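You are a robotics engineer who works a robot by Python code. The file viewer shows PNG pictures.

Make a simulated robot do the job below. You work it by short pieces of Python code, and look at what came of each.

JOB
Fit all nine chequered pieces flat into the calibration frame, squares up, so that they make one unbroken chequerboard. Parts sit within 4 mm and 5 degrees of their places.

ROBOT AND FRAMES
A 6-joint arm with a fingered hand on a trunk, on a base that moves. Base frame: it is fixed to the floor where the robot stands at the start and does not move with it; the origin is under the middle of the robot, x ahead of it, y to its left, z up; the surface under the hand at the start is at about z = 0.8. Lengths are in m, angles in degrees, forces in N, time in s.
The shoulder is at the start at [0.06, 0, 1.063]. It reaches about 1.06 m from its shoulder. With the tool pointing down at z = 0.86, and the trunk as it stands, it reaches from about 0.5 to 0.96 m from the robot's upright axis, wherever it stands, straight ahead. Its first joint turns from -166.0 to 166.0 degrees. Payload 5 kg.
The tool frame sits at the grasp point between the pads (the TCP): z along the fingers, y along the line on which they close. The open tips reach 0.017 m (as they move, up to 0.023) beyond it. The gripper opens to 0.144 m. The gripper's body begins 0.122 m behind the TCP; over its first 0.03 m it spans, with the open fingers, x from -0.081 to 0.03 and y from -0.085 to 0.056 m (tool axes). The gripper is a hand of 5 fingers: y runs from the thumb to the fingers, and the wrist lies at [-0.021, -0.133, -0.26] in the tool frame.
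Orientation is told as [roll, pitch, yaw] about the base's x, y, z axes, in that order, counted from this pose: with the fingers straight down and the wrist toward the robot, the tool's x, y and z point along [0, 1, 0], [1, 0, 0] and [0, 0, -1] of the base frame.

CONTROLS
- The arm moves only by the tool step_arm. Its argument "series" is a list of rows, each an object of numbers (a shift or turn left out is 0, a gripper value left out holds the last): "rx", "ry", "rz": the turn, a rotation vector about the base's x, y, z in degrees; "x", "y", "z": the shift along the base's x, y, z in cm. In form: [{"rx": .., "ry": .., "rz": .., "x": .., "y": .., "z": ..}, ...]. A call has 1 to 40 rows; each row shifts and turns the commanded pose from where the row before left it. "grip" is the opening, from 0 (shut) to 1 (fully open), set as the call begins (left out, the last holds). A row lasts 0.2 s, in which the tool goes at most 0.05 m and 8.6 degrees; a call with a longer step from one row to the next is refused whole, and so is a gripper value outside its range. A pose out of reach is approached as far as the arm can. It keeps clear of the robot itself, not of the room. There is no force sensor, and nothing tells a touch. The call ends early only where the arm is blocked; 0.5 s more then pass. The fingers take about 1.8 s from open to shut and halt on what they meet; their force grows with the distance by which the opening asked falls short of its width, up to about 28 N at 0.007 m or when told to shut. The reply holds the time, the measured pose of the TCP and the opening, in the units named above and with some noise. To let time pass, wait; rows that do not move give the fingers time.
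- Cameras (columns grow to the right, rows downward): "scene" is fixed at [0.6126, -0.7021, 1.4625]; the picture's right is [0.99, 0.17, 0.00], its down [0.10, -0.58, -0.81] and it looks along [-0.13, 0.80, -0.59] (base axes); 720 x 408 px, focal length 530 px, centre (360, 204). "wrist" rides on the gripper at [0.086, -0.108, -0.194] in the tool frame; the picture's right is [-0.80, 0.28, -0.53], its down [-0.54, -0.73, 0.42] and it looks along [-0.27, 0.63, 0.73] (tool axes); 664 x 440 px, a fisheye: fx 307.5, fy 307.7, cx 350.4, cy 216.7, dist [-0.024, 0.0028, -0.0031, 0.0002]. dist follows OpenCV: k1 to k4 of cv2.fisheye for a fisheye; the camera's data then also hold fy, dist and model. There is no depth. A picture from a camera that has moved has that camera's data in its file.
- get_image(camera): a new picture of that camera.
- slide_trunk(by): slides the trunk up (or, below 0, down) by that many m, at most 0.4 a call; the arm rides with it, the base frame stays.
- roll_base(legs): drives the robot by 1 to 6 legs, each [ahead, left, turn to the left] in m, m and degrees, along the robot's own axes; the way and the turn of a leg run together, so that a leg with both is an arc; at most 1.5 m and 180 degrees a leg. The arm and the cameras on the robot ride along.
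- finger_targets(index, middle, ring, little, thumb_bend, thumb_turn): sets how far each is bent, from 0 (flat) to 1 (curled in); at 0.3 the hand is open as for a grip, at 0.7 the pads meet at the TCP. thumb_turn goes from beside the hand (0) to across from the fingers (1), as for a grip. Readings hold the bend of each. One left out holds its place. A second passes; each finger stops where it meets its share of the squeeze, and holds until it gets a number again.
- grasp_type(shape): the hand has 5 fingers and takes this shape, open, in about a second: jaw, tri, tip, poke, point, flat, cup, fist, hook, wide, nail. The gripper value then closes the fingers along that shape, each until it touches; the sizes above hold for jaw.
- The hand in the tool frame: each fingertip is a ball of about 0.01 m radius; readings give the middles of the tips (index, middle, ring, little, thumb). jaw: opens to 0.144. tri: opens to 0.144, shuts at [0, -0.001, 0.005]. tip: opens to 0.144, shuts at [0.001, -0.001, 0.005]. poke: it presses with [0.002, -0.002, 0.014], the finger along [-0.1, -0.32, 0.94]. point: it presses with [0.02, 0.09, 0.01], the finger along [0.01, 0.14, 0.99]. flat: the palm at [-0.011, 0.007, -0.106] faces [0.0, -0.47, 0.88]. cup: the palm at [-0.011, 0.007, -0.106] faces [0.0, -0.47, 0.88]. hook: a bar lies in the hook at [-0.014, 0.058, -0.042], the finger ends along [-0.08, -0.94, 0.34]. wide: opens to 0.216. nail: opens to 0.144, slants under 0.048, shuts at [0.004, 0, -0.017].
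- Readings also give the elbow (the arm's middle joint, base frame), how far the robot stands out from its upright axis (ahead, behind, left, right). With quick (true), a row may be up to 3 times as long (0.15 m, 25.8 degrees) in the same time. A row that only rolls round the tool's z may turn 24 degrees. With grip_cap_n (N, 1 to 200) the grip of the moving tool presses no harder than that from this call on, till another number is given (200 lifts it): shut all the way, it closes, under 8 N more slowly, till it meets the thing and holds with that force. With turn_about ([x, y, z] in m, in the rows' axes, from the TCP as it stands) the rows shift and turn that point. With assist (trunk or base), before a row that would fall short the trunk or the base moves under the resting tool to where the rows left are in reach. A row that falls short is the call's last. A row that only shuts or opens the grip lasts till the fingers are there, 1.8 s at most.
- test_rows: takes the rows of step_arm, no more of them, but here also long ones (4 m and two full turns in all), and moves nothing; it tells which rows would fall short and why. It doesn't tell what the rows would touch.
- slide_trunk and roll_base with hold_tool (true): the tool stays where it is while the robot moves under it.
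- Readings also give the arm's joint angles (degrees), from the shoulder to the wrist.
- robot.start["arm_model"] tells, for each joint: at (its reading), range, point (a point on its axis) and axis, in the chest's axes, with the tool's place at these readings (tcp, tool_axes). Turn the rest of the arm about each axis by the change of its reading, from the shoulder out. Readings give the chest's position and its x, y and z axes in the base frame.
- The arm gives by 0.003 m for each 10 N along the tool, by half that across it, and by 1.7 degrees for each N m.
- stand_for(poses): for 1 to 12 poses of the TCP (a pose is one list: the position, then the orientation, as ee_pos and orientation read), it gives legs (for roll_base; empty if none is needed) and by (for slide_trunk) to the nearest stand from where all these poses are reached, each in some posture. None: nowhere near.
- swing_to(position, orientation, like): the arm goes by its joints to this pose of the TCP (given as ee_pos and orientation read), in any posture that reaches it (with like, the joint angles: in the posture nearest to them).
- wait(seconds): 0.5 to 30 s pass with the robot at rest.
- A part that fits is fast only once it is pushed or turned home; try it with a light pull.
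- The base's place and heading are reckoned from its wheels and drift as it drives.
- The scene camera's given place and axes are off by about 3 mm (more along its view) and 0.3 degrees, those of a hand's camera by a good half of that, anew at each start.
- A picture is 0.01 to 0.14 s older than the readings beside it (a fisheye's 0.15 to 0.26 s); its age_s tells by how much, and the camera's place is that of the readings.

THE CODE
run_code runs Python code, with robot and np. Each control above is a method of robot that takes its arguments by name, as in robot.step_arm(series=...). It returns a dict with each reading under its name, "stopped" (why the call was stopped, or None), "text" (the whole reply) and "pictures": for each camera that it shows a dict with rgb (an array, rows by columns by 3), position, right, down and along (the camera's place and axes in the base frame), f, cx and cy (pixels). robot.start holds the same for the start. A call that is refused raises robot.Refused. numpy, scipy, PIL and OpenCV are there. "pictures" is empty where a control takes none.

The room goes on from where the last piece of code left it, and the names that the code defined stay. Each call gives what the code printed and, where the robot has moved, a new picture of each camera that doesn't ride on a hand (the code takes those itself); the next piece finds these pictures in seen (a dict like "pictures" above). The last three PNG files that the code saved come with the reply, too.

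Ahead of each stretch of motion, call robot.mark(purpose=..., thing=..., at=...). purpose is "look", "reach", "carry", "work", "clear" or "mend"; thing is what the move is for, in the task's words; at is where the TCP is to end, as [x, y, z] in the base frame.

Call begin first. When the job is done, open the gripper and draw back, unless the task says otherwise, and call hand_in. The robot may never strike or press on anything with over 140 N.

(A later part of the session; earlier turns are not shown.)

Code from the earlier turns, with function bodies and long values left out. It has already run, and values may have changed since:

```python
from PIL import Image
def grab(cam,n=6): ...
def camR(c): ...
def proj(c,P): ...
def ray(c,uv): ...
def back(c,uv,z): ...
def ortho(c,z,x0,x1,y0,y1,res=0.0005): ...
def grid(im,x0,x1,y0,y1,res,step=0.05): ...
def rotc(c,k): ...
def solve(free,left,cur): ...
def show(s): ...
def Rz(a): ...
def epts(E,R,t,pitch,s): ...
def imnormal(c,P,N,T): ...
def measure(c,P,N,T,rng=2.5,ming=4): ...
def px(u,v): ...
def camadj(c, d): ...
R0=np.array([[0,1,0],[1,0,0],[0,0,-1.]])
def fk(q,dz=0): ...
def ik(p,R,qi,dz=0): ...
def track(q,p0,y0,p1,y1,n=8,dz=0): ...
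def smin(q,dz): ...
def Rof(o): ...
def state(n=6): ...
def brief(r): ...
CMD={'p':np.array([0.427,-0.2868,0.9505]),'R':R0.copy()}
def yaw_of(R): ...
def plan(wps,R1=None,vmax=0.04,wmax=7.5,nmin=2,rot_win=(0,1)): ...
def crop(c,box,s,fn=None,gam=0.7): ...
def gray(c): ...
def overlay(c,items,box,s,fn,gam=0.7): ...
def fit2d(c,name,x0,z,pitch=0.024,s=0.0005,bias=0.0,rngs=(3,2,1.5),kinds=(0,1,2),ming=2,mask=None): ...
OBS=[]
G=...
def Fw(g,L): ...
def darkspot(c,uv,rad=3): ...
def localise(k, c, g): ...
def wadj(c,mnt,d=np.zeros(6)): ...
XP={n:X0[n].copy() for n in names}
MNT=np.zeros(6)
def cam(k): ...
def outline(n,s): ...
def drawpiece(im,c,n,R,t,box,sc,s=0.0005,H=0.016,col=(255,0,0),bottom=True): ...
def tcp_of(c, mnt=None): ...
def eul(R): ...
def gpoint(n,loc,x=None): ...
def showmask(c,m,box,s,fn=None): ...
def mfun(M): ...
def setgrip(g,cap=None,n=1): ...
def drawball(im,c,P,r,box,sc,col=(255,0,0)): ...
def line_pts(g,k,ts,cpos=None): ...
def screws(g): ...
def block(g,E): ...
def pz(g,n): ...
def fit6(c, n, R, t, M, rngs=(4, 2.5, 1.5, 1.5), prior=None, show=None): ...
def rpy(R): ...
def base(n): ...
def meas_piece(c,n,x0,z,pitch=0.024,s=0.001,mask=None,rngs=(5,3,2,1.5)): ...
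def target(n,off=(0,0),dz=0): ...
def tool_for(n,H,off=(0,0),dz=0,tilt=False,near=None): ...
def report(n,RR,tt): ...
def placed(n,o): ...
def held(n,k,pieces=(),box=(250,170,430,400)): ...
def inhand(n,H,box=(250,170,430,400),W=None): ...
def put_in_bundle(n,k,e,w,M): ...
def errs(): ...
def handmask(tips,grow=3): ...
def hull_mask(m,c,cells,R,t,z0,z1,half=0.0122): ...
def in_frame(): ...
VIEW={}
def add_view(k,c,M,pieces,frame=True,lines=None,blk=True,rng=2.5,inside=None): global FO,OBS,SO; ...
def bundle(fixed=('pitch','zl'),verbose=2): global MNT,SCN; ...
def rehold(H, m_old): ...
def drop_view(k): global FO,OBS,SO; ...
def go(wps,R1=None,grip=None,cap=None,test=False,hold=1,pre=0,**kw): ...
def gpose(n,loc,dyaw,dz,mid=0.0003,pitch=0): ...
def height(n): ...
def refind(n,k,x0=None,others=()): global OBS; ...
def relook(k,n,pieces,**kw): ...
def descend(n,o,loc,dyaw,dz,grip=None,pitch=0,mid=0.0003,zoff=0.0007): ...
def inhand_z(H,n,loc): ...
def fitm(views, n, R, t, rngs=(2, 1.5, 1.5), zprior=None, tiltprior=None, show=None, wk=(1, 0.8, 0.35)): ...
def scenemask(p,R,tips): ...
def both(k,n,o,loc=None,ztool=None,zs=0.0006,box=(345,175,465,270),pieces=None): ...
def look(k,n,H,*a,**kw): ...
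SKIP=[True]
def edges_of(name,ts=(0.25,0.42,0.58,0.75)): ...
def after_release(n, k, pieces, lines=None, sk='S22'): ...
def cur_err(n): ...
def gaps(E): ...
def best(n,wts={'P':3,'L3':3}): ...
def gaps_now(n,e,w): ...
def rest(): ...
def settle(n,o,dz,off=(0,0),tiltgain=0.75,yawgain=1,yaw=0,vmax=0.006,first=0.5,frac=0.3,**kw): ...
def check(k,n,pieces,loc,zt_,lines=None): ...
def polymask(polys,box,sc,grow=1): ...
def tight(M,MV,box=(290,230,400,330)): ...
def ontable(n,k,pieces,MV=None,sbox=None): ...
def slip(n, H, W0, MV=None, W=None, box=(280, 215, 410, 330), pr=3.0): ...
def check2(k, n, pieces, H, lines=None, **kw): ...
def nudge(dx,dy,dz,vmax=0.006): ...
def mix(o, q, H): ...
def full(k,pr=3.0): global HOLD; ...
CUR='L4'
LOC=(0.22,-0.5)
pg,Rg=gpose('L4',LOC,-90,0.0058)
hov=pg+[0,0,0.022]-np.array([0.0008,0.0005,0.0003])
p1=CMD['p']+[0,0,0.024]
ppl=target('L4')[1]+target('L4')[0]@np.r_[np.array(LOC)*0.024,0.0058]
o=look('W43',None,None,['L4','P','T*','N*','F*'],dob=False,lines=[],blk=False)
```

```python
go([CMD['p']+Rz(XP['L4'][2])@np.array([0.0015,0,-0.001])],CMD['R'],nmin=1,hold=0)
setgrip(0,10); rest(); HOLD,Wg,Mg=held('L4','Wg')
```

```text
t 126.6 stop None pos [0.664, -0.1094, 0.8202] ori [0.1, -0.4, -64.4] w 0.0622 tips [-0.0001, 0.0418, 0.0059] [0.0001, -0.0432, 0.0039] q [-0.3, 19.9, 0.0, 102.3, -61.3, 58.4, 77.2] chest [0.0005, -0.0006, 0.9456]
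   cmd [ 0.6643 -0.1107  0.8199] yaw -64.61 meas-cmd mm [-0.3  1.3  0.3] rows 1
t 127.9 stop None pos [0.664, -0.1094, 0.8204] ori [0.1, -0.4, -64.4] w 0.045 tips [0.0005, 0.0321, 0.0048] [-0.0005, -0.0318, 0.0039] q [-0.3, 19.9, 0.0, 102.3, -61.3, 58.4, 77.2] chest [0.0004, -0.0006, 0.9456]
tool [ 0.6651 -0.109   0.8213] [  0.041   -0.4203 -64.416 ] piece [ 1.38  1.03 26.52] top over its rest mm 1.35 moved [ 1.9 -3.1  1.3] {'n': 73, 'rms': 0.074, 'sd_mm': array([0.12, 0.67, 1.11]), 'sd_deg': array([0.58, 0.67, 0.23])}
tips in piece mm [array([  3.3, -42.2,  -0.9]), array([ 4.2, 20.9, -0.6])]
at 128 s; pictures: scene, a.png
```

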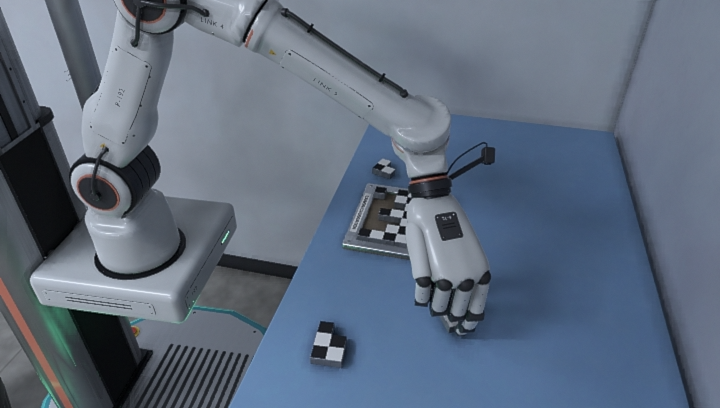

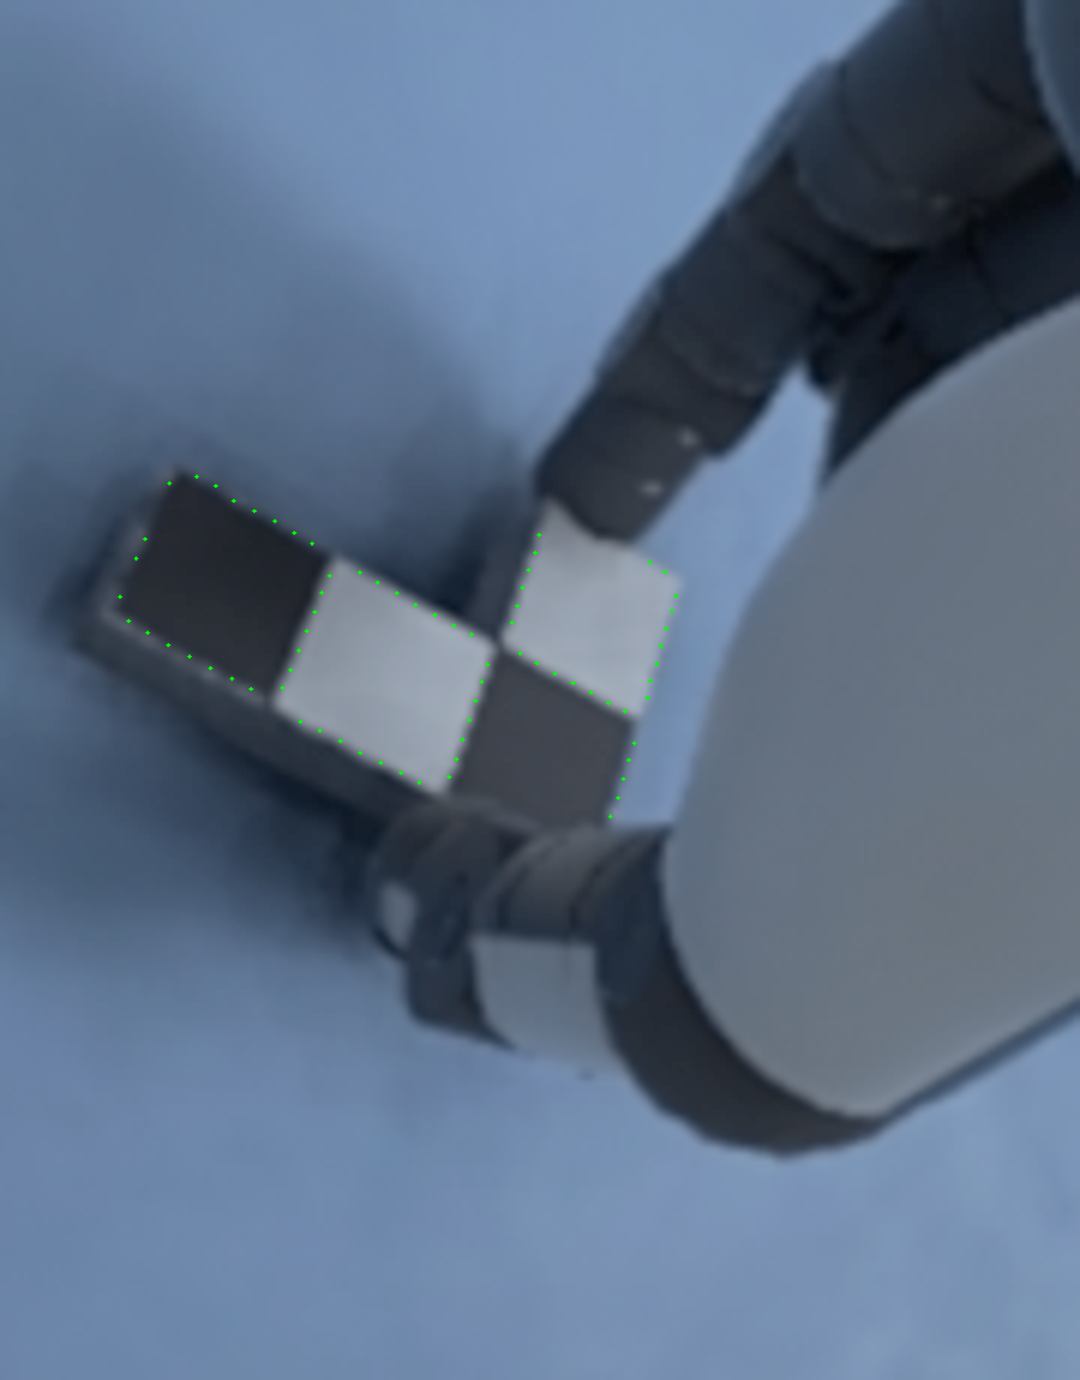

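```python
MV=None; WV0=grab('wrist',24)
c=wadj(WV0,MNT); p_,R_=tcp_of(c)
for zp,tp_ in ((None,None),(((0.22,-0.5),G['zt'],0.0004),None),(((0.22,-0.5),G['zt'],0.0004),0.15)):
    RR,tt,info=fitm([(c,Mg,G['bW'],1)],'L4',R_@HOLD[0],p_+R_@HOLD[1],zprior=zp,tiltprior=tp_); print(rpy(RR),np.round((tt[2]-G['zt'])*1000,2),info)
RR,tt,info=fitm([(c,Mg,G['bW'],1)],'L4',R_@HOLD[0],p_+R_@HOLD[1],zprior=((0.22,-0.5),G['zt']+0.0003,0.0005),tiltprior=0.7)
HV0=HOLD=(R_.T@RR,R_.T@(tt-p_)); print(rpy(RR),inhand_z(HOLD,'L4',LOC))
pt,Rt=tool_for('L4',HOLD,(0,0),0,tilt=True); print(pt,eul(Rt))
robot.mark(purpose='carry',thing='four-square L chequered piece',at=[float(v) for v in pt])
go([CMD['p']+[0,0,0.014]],CMD['R'],vmax=0.007,hold=0); rest()
H2=slip('L4',HV0,WV0,None,ps=0.001,pa=2,box=(255,225,385,340))
```

```text
[ 1.29  1.03 26.54] 1.72 {'n': [73], 'rms': 0.071, 'sd_mm': array([0.14, 0.8 , 1.31]), 'sd_deg': array([0.69, 0.8 , 0.25])}
[ 1.    1.57 26.45] 0.51 {'n': [73], 'rms': 0.081, 'sd_mm': array([0.08, 0.33, 0.53]), 'sd_deg': array([0.54, 0.77, 0.25])}
[ 0.02  0.09 26.69] 0.65 {'n': [72], 'rms': 0.124, 'sd_mm': array([0.11, 0.47, 0.74]), 'sd_deg': array([0.15, 0.22, 0.24])}
[ 0.64  1.02 26.55] 0.005237244235794094
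[0.5062 0.1479 0.8256] [  1.0766  -1.0409 -95.617 ]
t 129.5 stop None pos [0.6628, -0.1081, 0.8342] ori [0.1, -0.4, -64.4] w 0.0433 tips [0.0001, 0.0311, 0.0058] [-0.0005, -0.0318, 0.0039] q [-0.4, 18.7, 0.0, 101.8, -60.8, 59.9, 75.4] chest [0.0004, -0.0006, 0.9456]
   cmd [ 0.6643 -0.1107  0.8339] yaw -64.61 meas-cmd mm [-1.5  2.6  0.3] rows 3
slip in tool mm [-0.55 -0.15  0.44] deg [-0.4  -0.42 -0.25] sd [0.27 0.28 0.09] n 73 rms 0.086
at 130 s; pictures: scene, a.png
```

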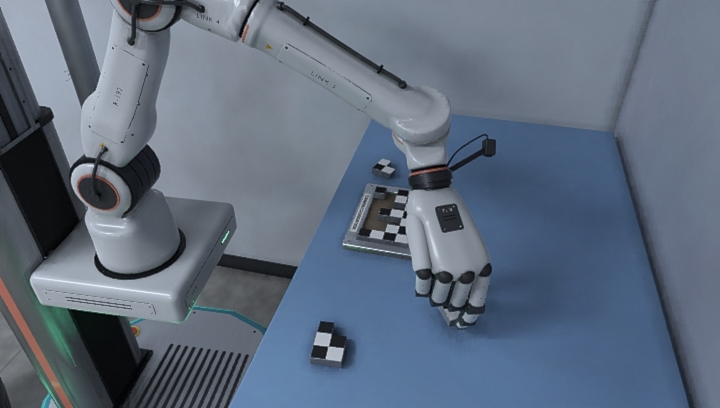

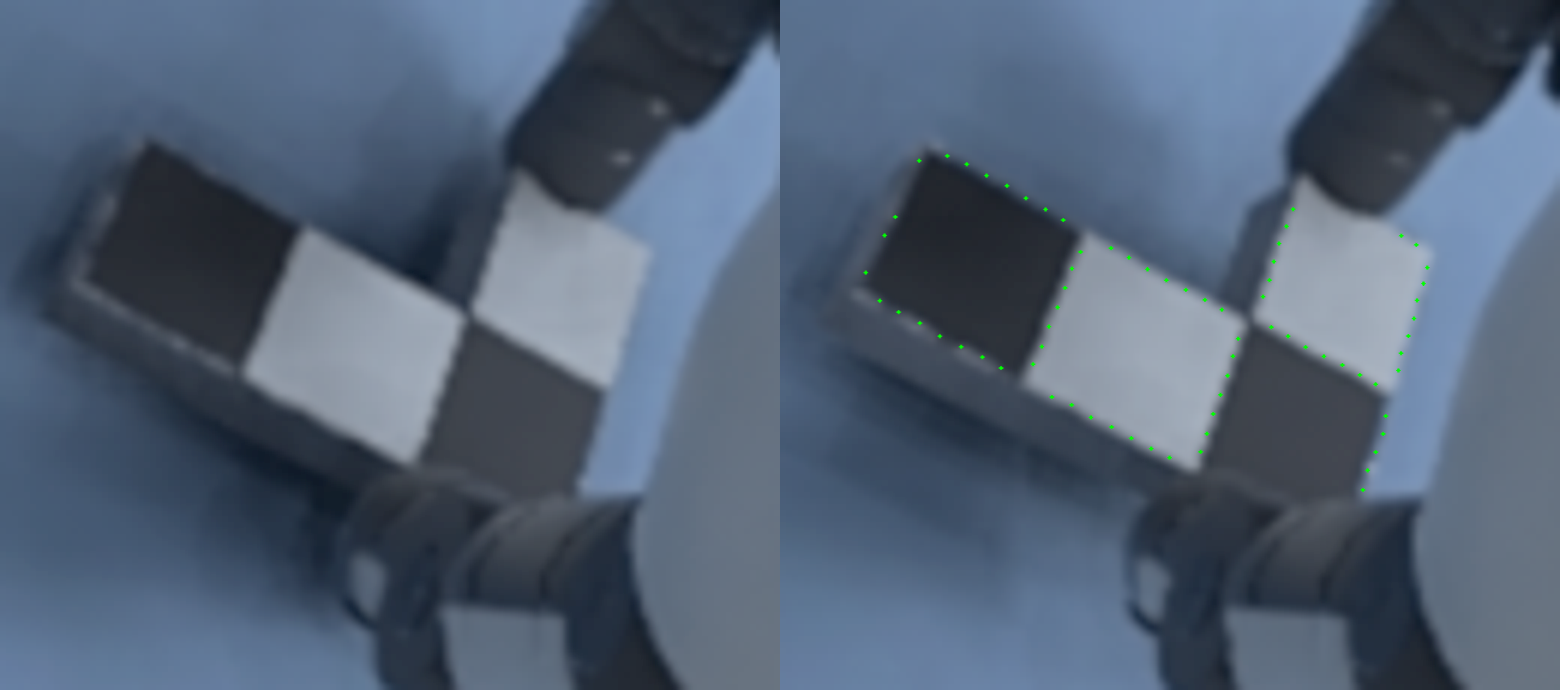

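```python
HOLD=H2
ph,Rh=tool_for('L4',HOLD,(0,0.0002),0.0205,tilt=True); print(ph,eul(Rh))
ph=ph-np.array([0.0003,0.0015,0.0003])
wps=[CMD['p']+[-0.005,0.008,0.028],np.r_[(CMD['p']*0.4+ph*0.6)[:2],0.868],ph+[0.002,-0.004,0.012],ph]
go(wps,Rh,test=True)
go(wps,Rh,rot_win=(0.05,0.85),hold=0); rest()
HOLD=slip('L4',HV0,WV0,None,ps=0.001,pa=2,box=(255,225,385,340)); Image.open('a.png').save('d.png')
# U was touched by V: keep its old sightings apart and find it anew
def renew(n):
    global OBS
    old=n[:-1]+'9'+str(len(XP)); XP[old]=XP[n].copy(); return old
o=check2('W44','L4',['Y*','N*','T*','F*','V*','P'],HOLD)
```

```text
[0.5067 0.1479 0.8466] [  1.5028  -0.6399 -95.8562]
11 every row is in reach
t 133.4 stop None pos [0.5069, 0.1473, 0.8463] ori [1.5, -0.8, -95.7] w 0.0433 tips [0.0001, 0.0311, 0.0058] [-0.0005, -0.0318, 0.0039] q [-33.5, 17.0, 0.0, 102.4, -61.9, 104.2, 105.7] chest [0.0001, 0.0001, 0.9456]
   cmd [0.5064 0.1464 0.8463] yaw -95.86 meas-cmd mm [0.5 0.9 0. ] rows 11
slip in tool mm [-0.41 -0.34  0.09] deg [-0.84 -0.68 -0.36] sd [0.37 0.35 0.13] n 68 rms 0.107
W44 Y* d mm [0.11 0.07 0.14] 40 0.19
W44 N* d mm [0.06 0.12 0.1 ] 34 0.11
W44 T* d mm [-0.03  0.05 -0.03] 47 0.12
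W44 F* d mm [0.08 0.02 0.14] 51 0.15
W44 V* d mm [-0.04  0.03 -0.07] 32 0.19
tool [0.5062 0.1496 0.846 ] [  1.4175  -0.8032 -95.7063] minus cmd [-0.2  3.2 -0.2] [-0.09 -0.16  0.15] DI [ 0.8 -0.2 -0.4] [-0.09 -0.08 -0.02]
L4 error in frame axes mm [-0.45  2.06 20.24] deg [-0.6   0.36  0.24]
gaps mm {'V': 1.7, 'U': -0.55, 'wall': 1.02}
at 134 s; pictures: scene, d.png, a.png, b.png
```

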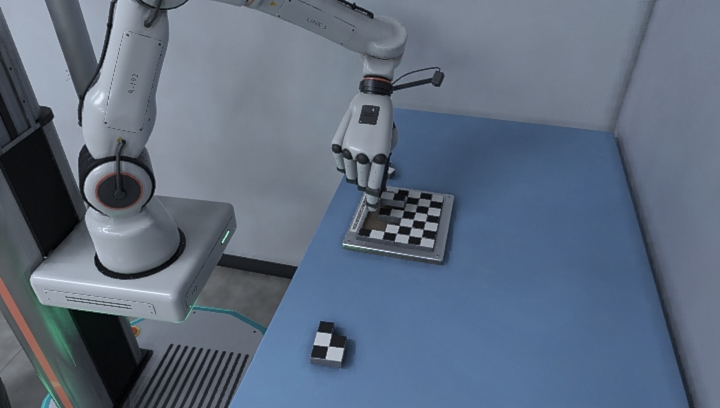

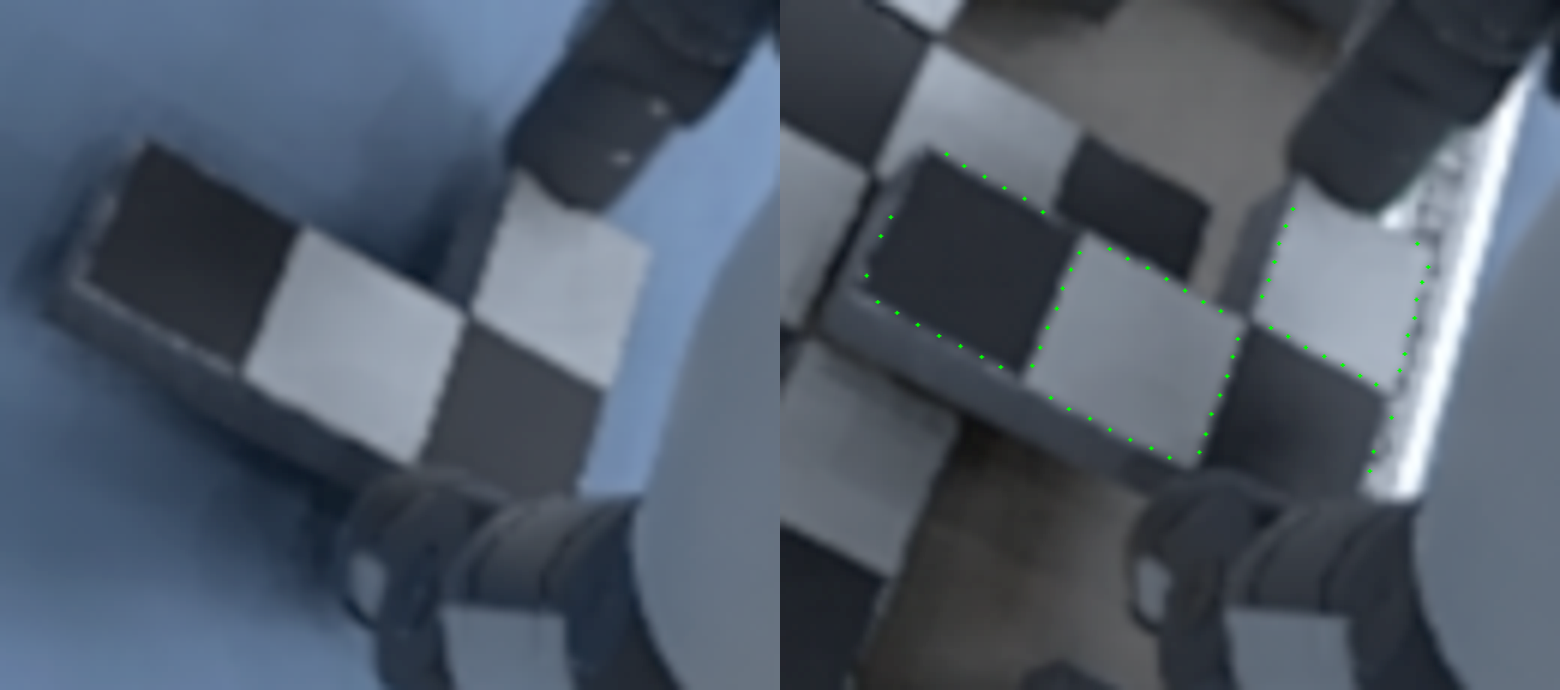

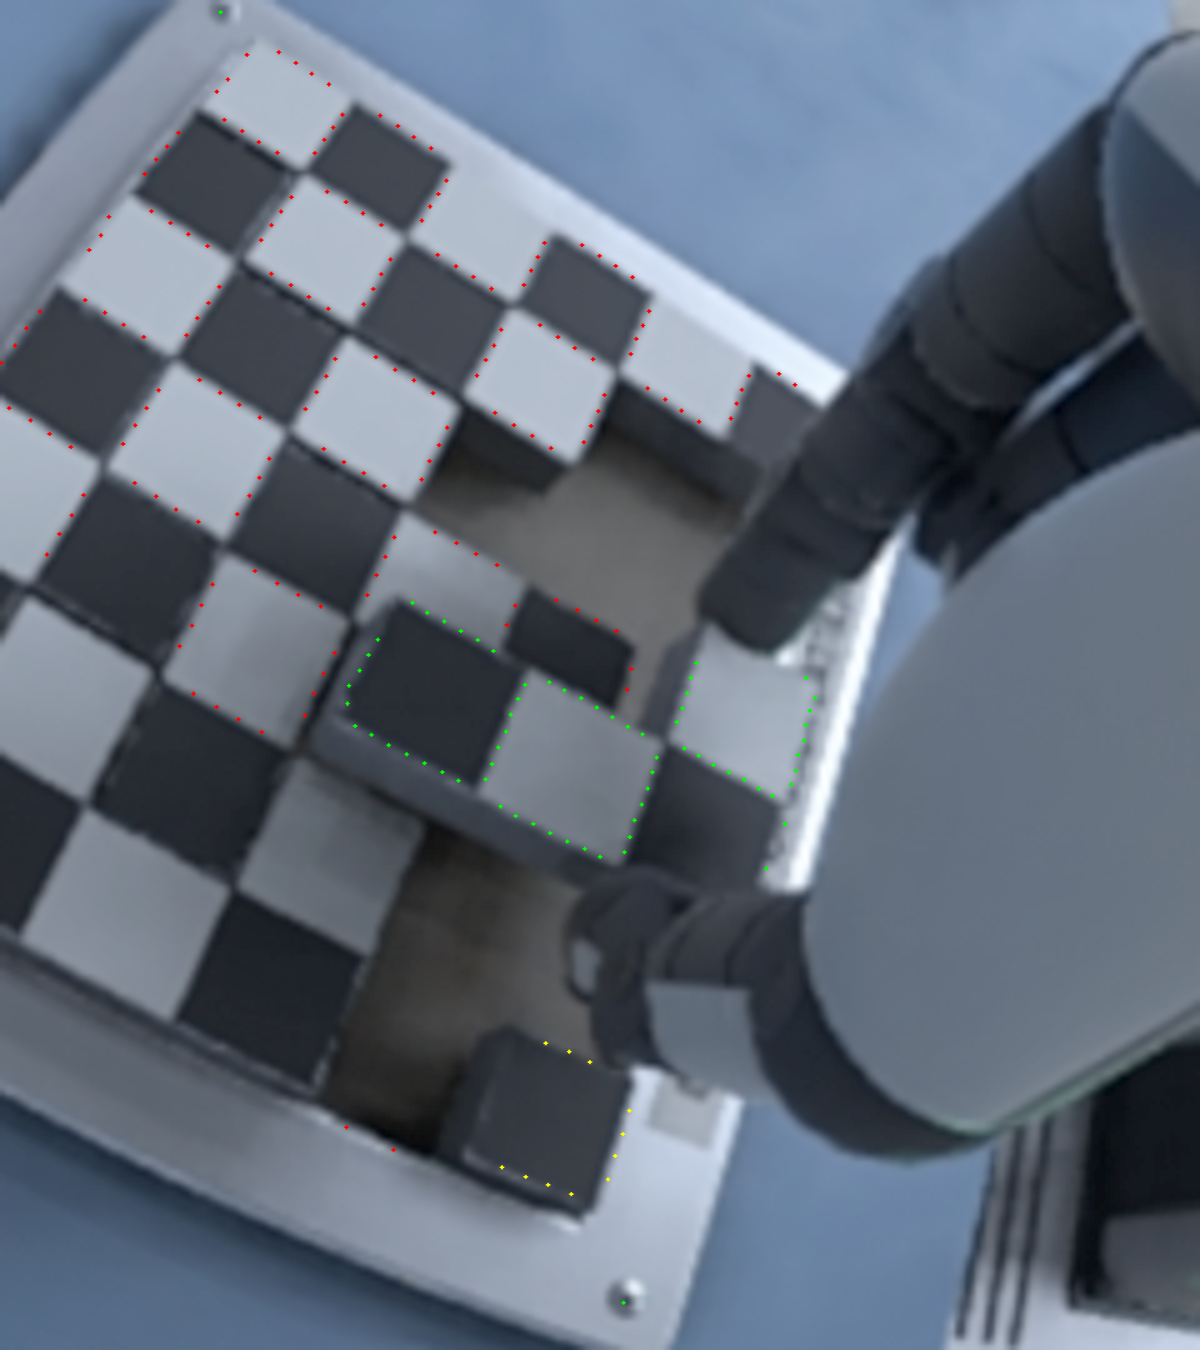

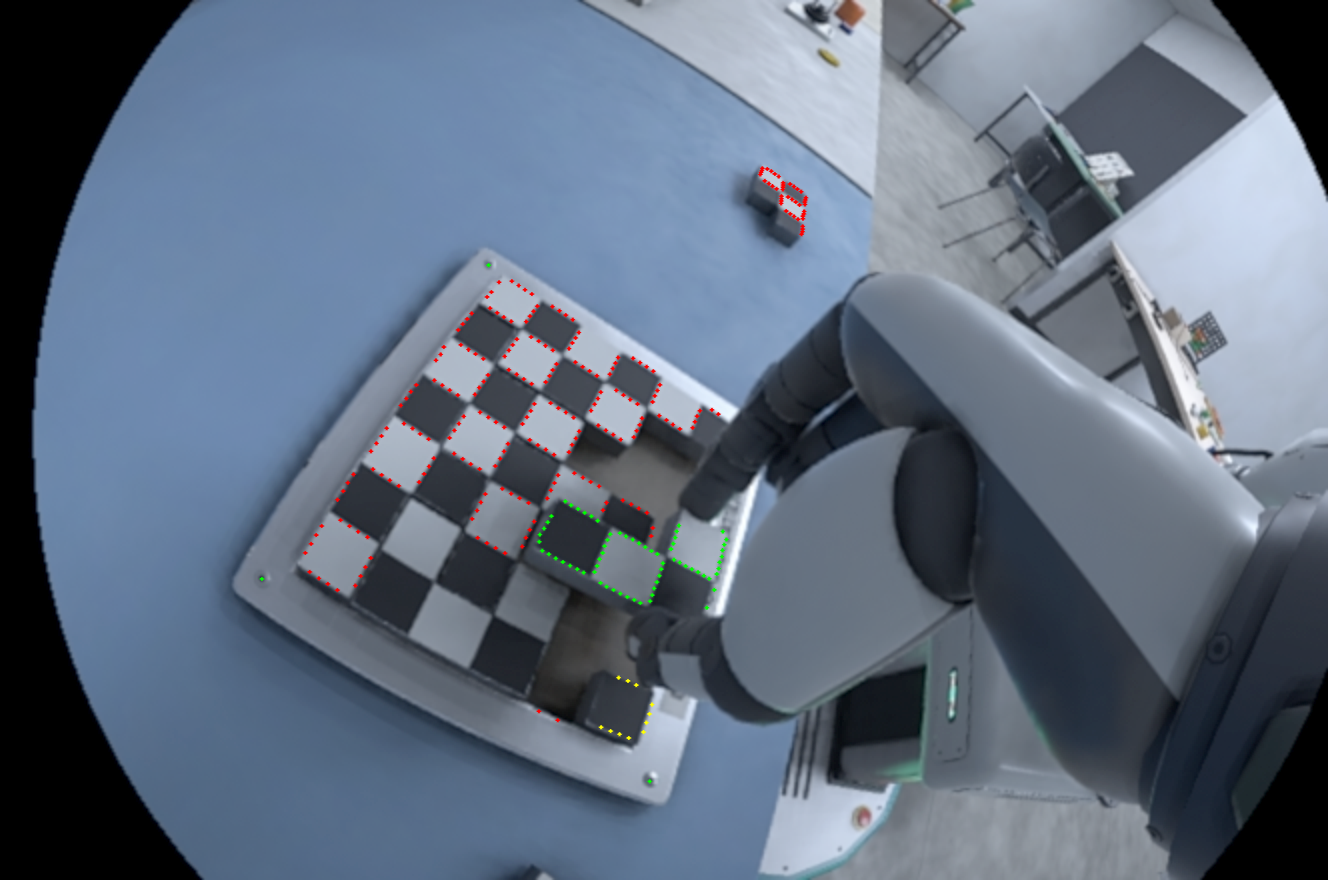

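```python
Mh=VIEW['W44'][0]
x,ob,sd_=meas_piece(cam('W44'),'U*',XP['U*'],G['zb'],mask=mfun(Mh),rngs=(2,1.5,1.5)); print('U moved',np.round((x-XP['U*'])*[1000,1000,1],2),len(ob[1]),sd_)
OBS=[q_ for q_ in OBS if q_[1]!='U*']; XP['U*']=x; OBS.append(('W44',)+ob)
PCS=['U*','Y*','N*','T*','F*','V*','P']
def full(k,pr=3.0,box=(255,225,385,340)):
    global HOLD
    HOLD=slip(CUR,HV0,WV0,MV,ps=0.001,pa=2,pr=pr,box=box); Image.open('a.png').save('d.png')
    o=check2(k,CUR,PCS,HOLD); o['M']=tight(o['M'],MV) if MV is not None else o['M']
    q=both('S22',CUR,o,LOC,inhand_z(HOLD,CUR,LOC),zs=0.0007)
    return mix(o,q,HOLD)
m=full('W44'); errs(); best('L4')
```

```text
U moved [0.46 0.31 0.46] 52 0.19663469150592533
slip in tool mm [-0.39 -0.38  0.02] deg [-0.79 -0.69 -0.36] sd [0.37 0.35 0.12] n 67 rms 0.107
W44 U* d mm [-0.02 -0.01 -0.05] 52 0.19
W44 Y* d mm [0.09 0.03 0.13] 40 0.19
W44 N* d mm [0.05 0.12 0.08] 34 0.11
W44 T* d mm [-0.02  0.07 -0.04] 47 0.12
W44 F* d mm [0.08 0.04 0.13] 51 0.15
W44 V* d mm [-0.04  0.03 -0.08] 32 0.19
tool [0.5062 0.1497 0.8462] [  1.4133  -0.7885 -95.7041] minus cmd [-0.2  3.3 -0.1] [-0.09 -0.15  0.15] DI [ 0.8 -0.  -0.3] [-0.08 -0.08 -0.01]
L4 error in frame axes mm [-0.47  2.17 20.46] deg [-0.54  0.37  0.24]
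gaps mm {'V': 1.72, 'U': -0.18, 'wall': 1.0}
L4 error in frame axes mm [-0.19  2.4  20.88] deg [-0.09  0.39  0.14]
  both: {'n': [68, 37], 'rms': 0.112, 'sd_mm': array([0.12, 0.15, 0.27]), 'sd_deg': array([0.89, 0.55, 0.27])} top under TCP 4.85
mix: L4 error in frame axes mm [-0.33  2.28 20.66] deg [-0.31  0.38  0.19]
gaps mm {'V': 1.56, 'U': -0.29, 'wall': 1.16}
U error in frame axes mm [0.08 0.93 0.  ] deg [0.   0.   0.06]
F error in frame axes mm [0.34 0.51 0.  ] deg [ 0.    0.   -0.04]
T error in frame axes mm [ 0.16 -0.9   0.  ] deg [0.   0.   0.09]
N error in frame axes mm [ 0.62 -0.62  0.  ] deg [ 0.    0.   -0.53]
Y error in frame axes mm [0.23 0.   0.  ] deg [ 0.    0.   -0.17]
V error in frame axes mm [0.47 0.92 0.  ] deg [0.   0.   1.35]
P [ 0.07 -0.18  0.2 ] least gap 1.08
L4 [0.02 0.03 0.76] least gap 0.82
L3 [-0.01  0.03  0.16] least gap 1.02
at 134 s; pictures: a.png, b.png, c.png
```

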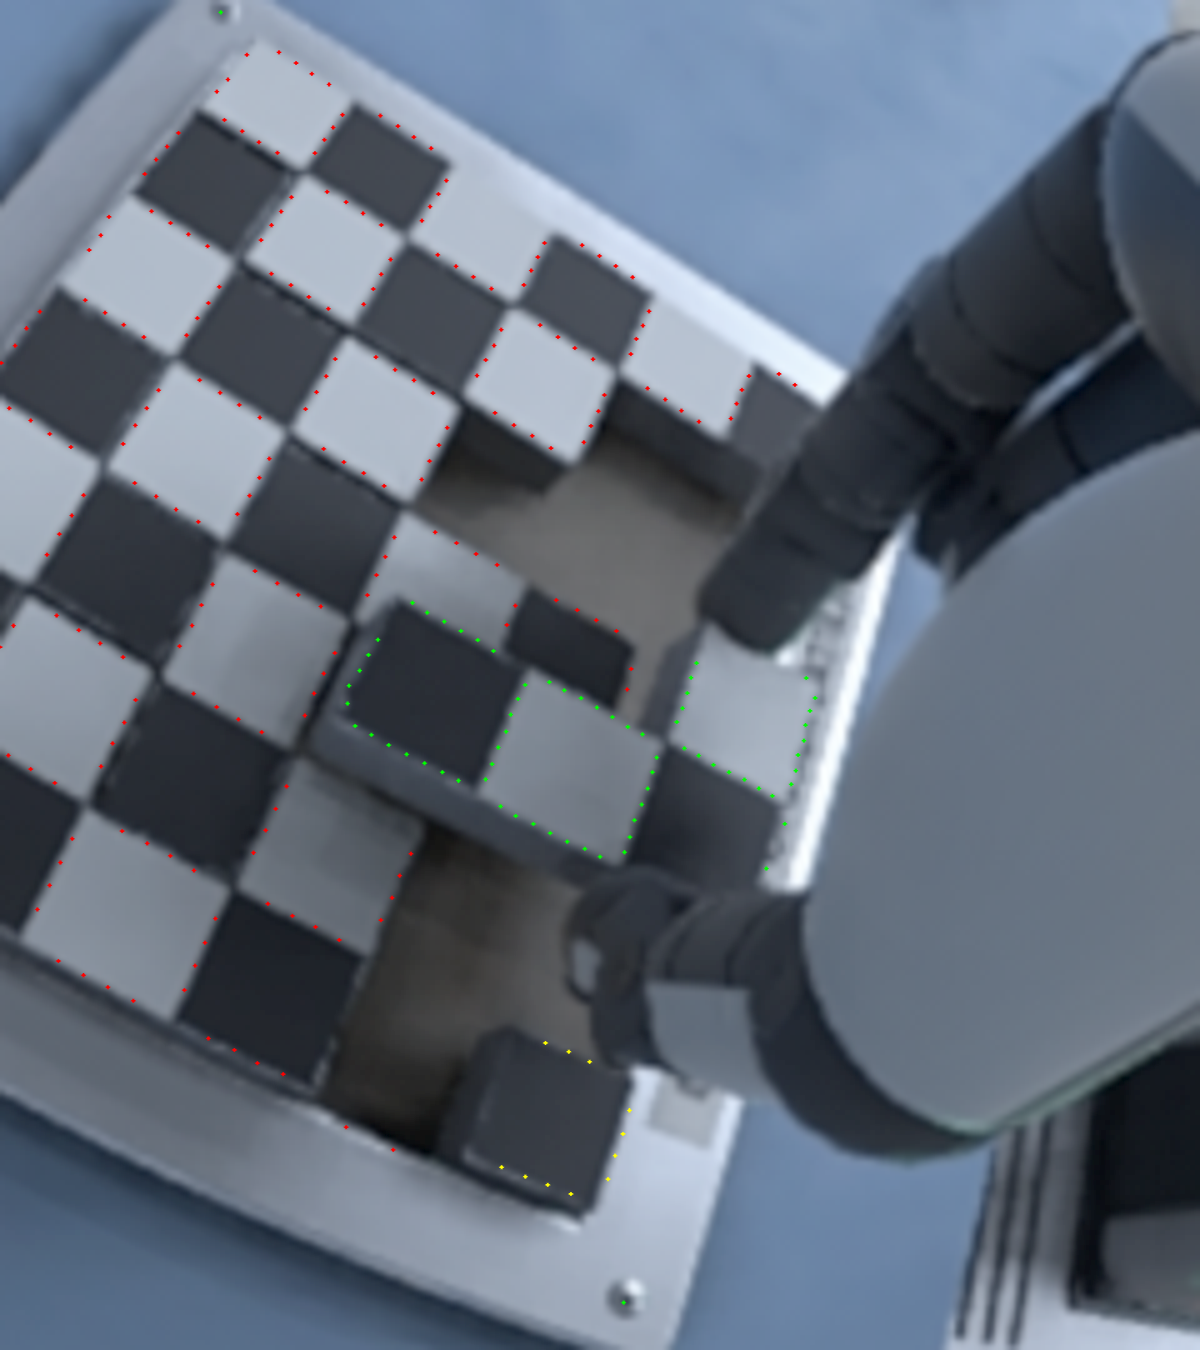

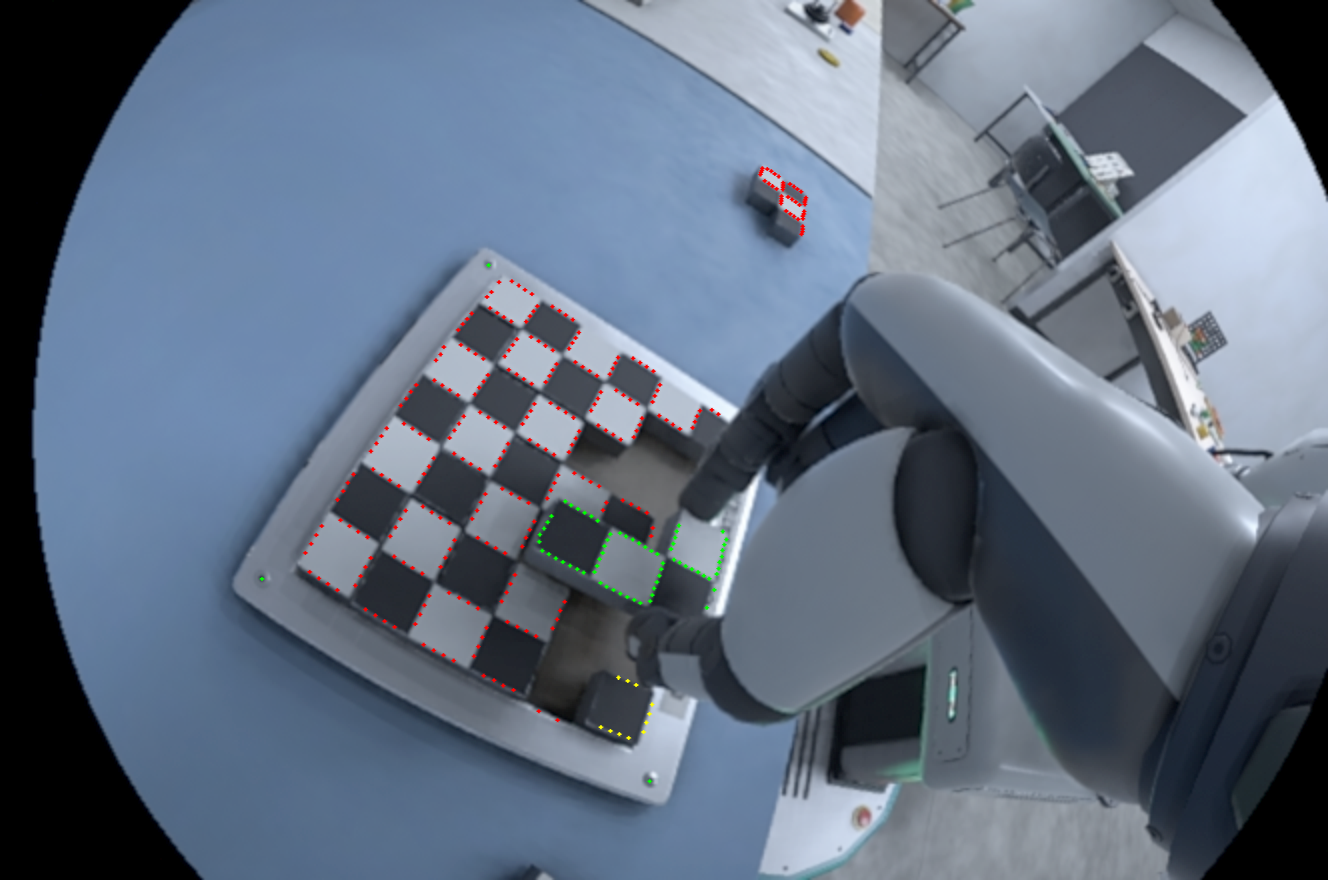

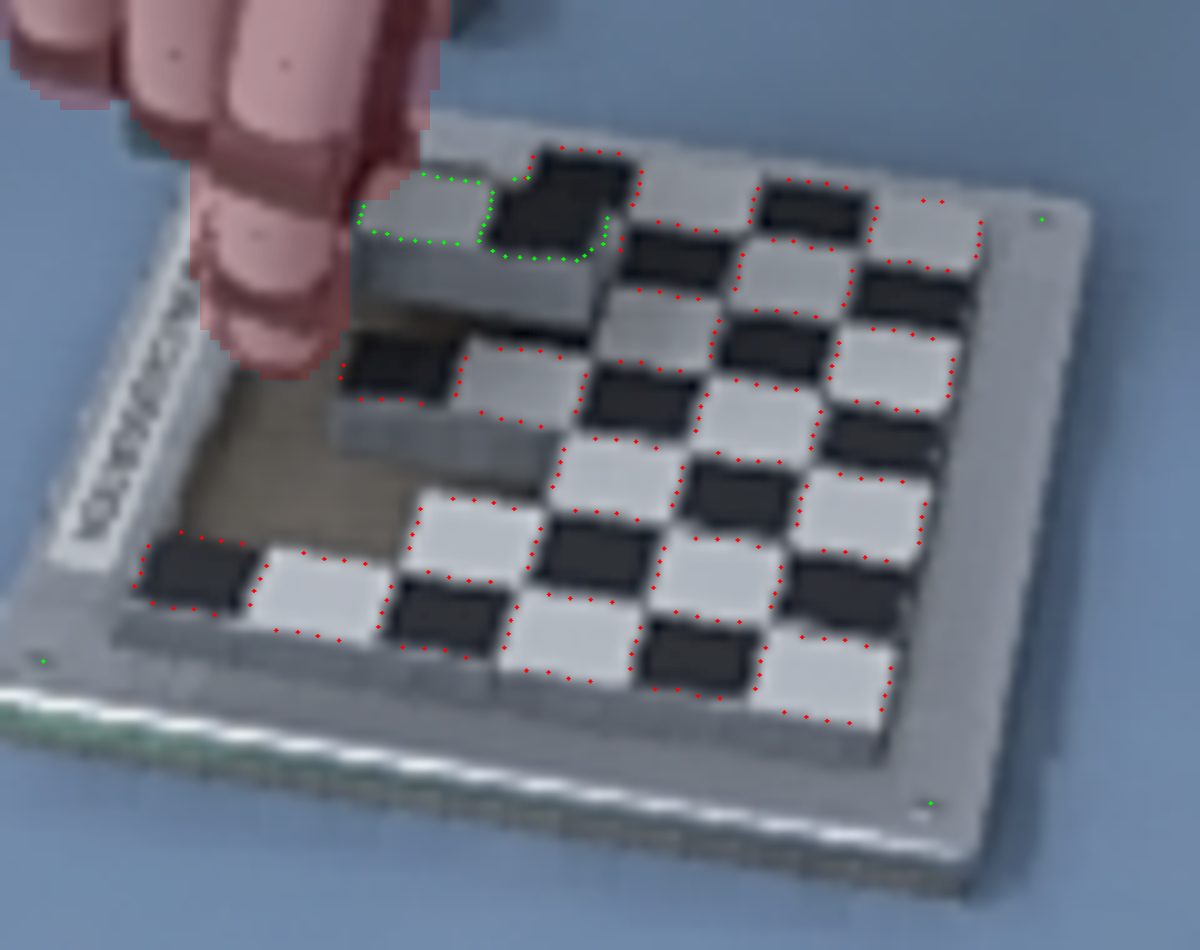

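```python
settle('L4',m,0.0175,off=(0.0,0.0004),tiltgain=0,yaw=0.6)
m=full('W45')
```

```text
move mm [ 0.21 -1.99 -3.16] turn [ 0.   -0.    0.41]
t 134.4 stop None pos [0.5055, 0.1461, 0.8424] ori [1.5, -0.8, -95.8] w 0.0433 tips [0.0001, 0.0311, 0.0058] [-0.0005, -0.0318, 0.0039] q [-33.3, 17.1, 0.0, 103.0, -61.6, 103.4, 106.2] chest [0.0001, 0.0001, 0.9456]
   cmd [0.5066 0.1444 0.8431] yaw -95.45 meas-cmd mm [-1.1  1.7 -0.7] rows 1
slip in tool mm [-0.38 -0.32  0.14] deg [-0.86 -0.45 -0.48] sd [0.37 0.34 0.12] n 69 rms 0.094
W45 U* d mm [-0.02  0.02 -0.08] 51 0.19
W45 Y* d mm [0.04 0.02 0.07] 40 0.19
W45 N* d mm [ 0.08  0.03 -0.01] 33 0.11
W45 T* d mm [-0.01  0.03  0.01] 48 0.14
W45 F* d mm [0.07 0.04 0.14] 52 0.1
W45 V* d mm [0.03 0.04 0.01] 31 0.14
tool [0.5064 0.1475 0.8434] [  1.3726  -0.7721 -95.7175] minus cmd [-0.2  3.1  0.3] [-0.13 -0.13 -0.27] DI [ 0.2  0.2 -0.2] [-0.07  0.06 -0.09]
L4 error in frame axes mm [-0.12 -0.03 17.59] deg [-0.6   0.18  0.34]
gaps mm {'V': 0.42, 'U': 1.95, 'wall': 1.32}
L4 error in frame axes mm [ 0.14  0.2  17.96] deg [-0.41  0.11  0.3 ]
  both: {'n': [70, 37], 'rms': 0.094, 'sd_mm': array([0.13, 0.16, 0.28]), 'sd_deg': array([1.02, 0.57, 0.29])} top under TCP 5.04
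mix: L4 error in frame axes mm [ 0.01  0.08 17.78] deg [-0.5   0.14  0.32]
gaps mm {'V': 0.51, 'U': 1.85, 'wall': 1.46}
at 135 s; pictures: scene, a.png, b.png, c.png
```

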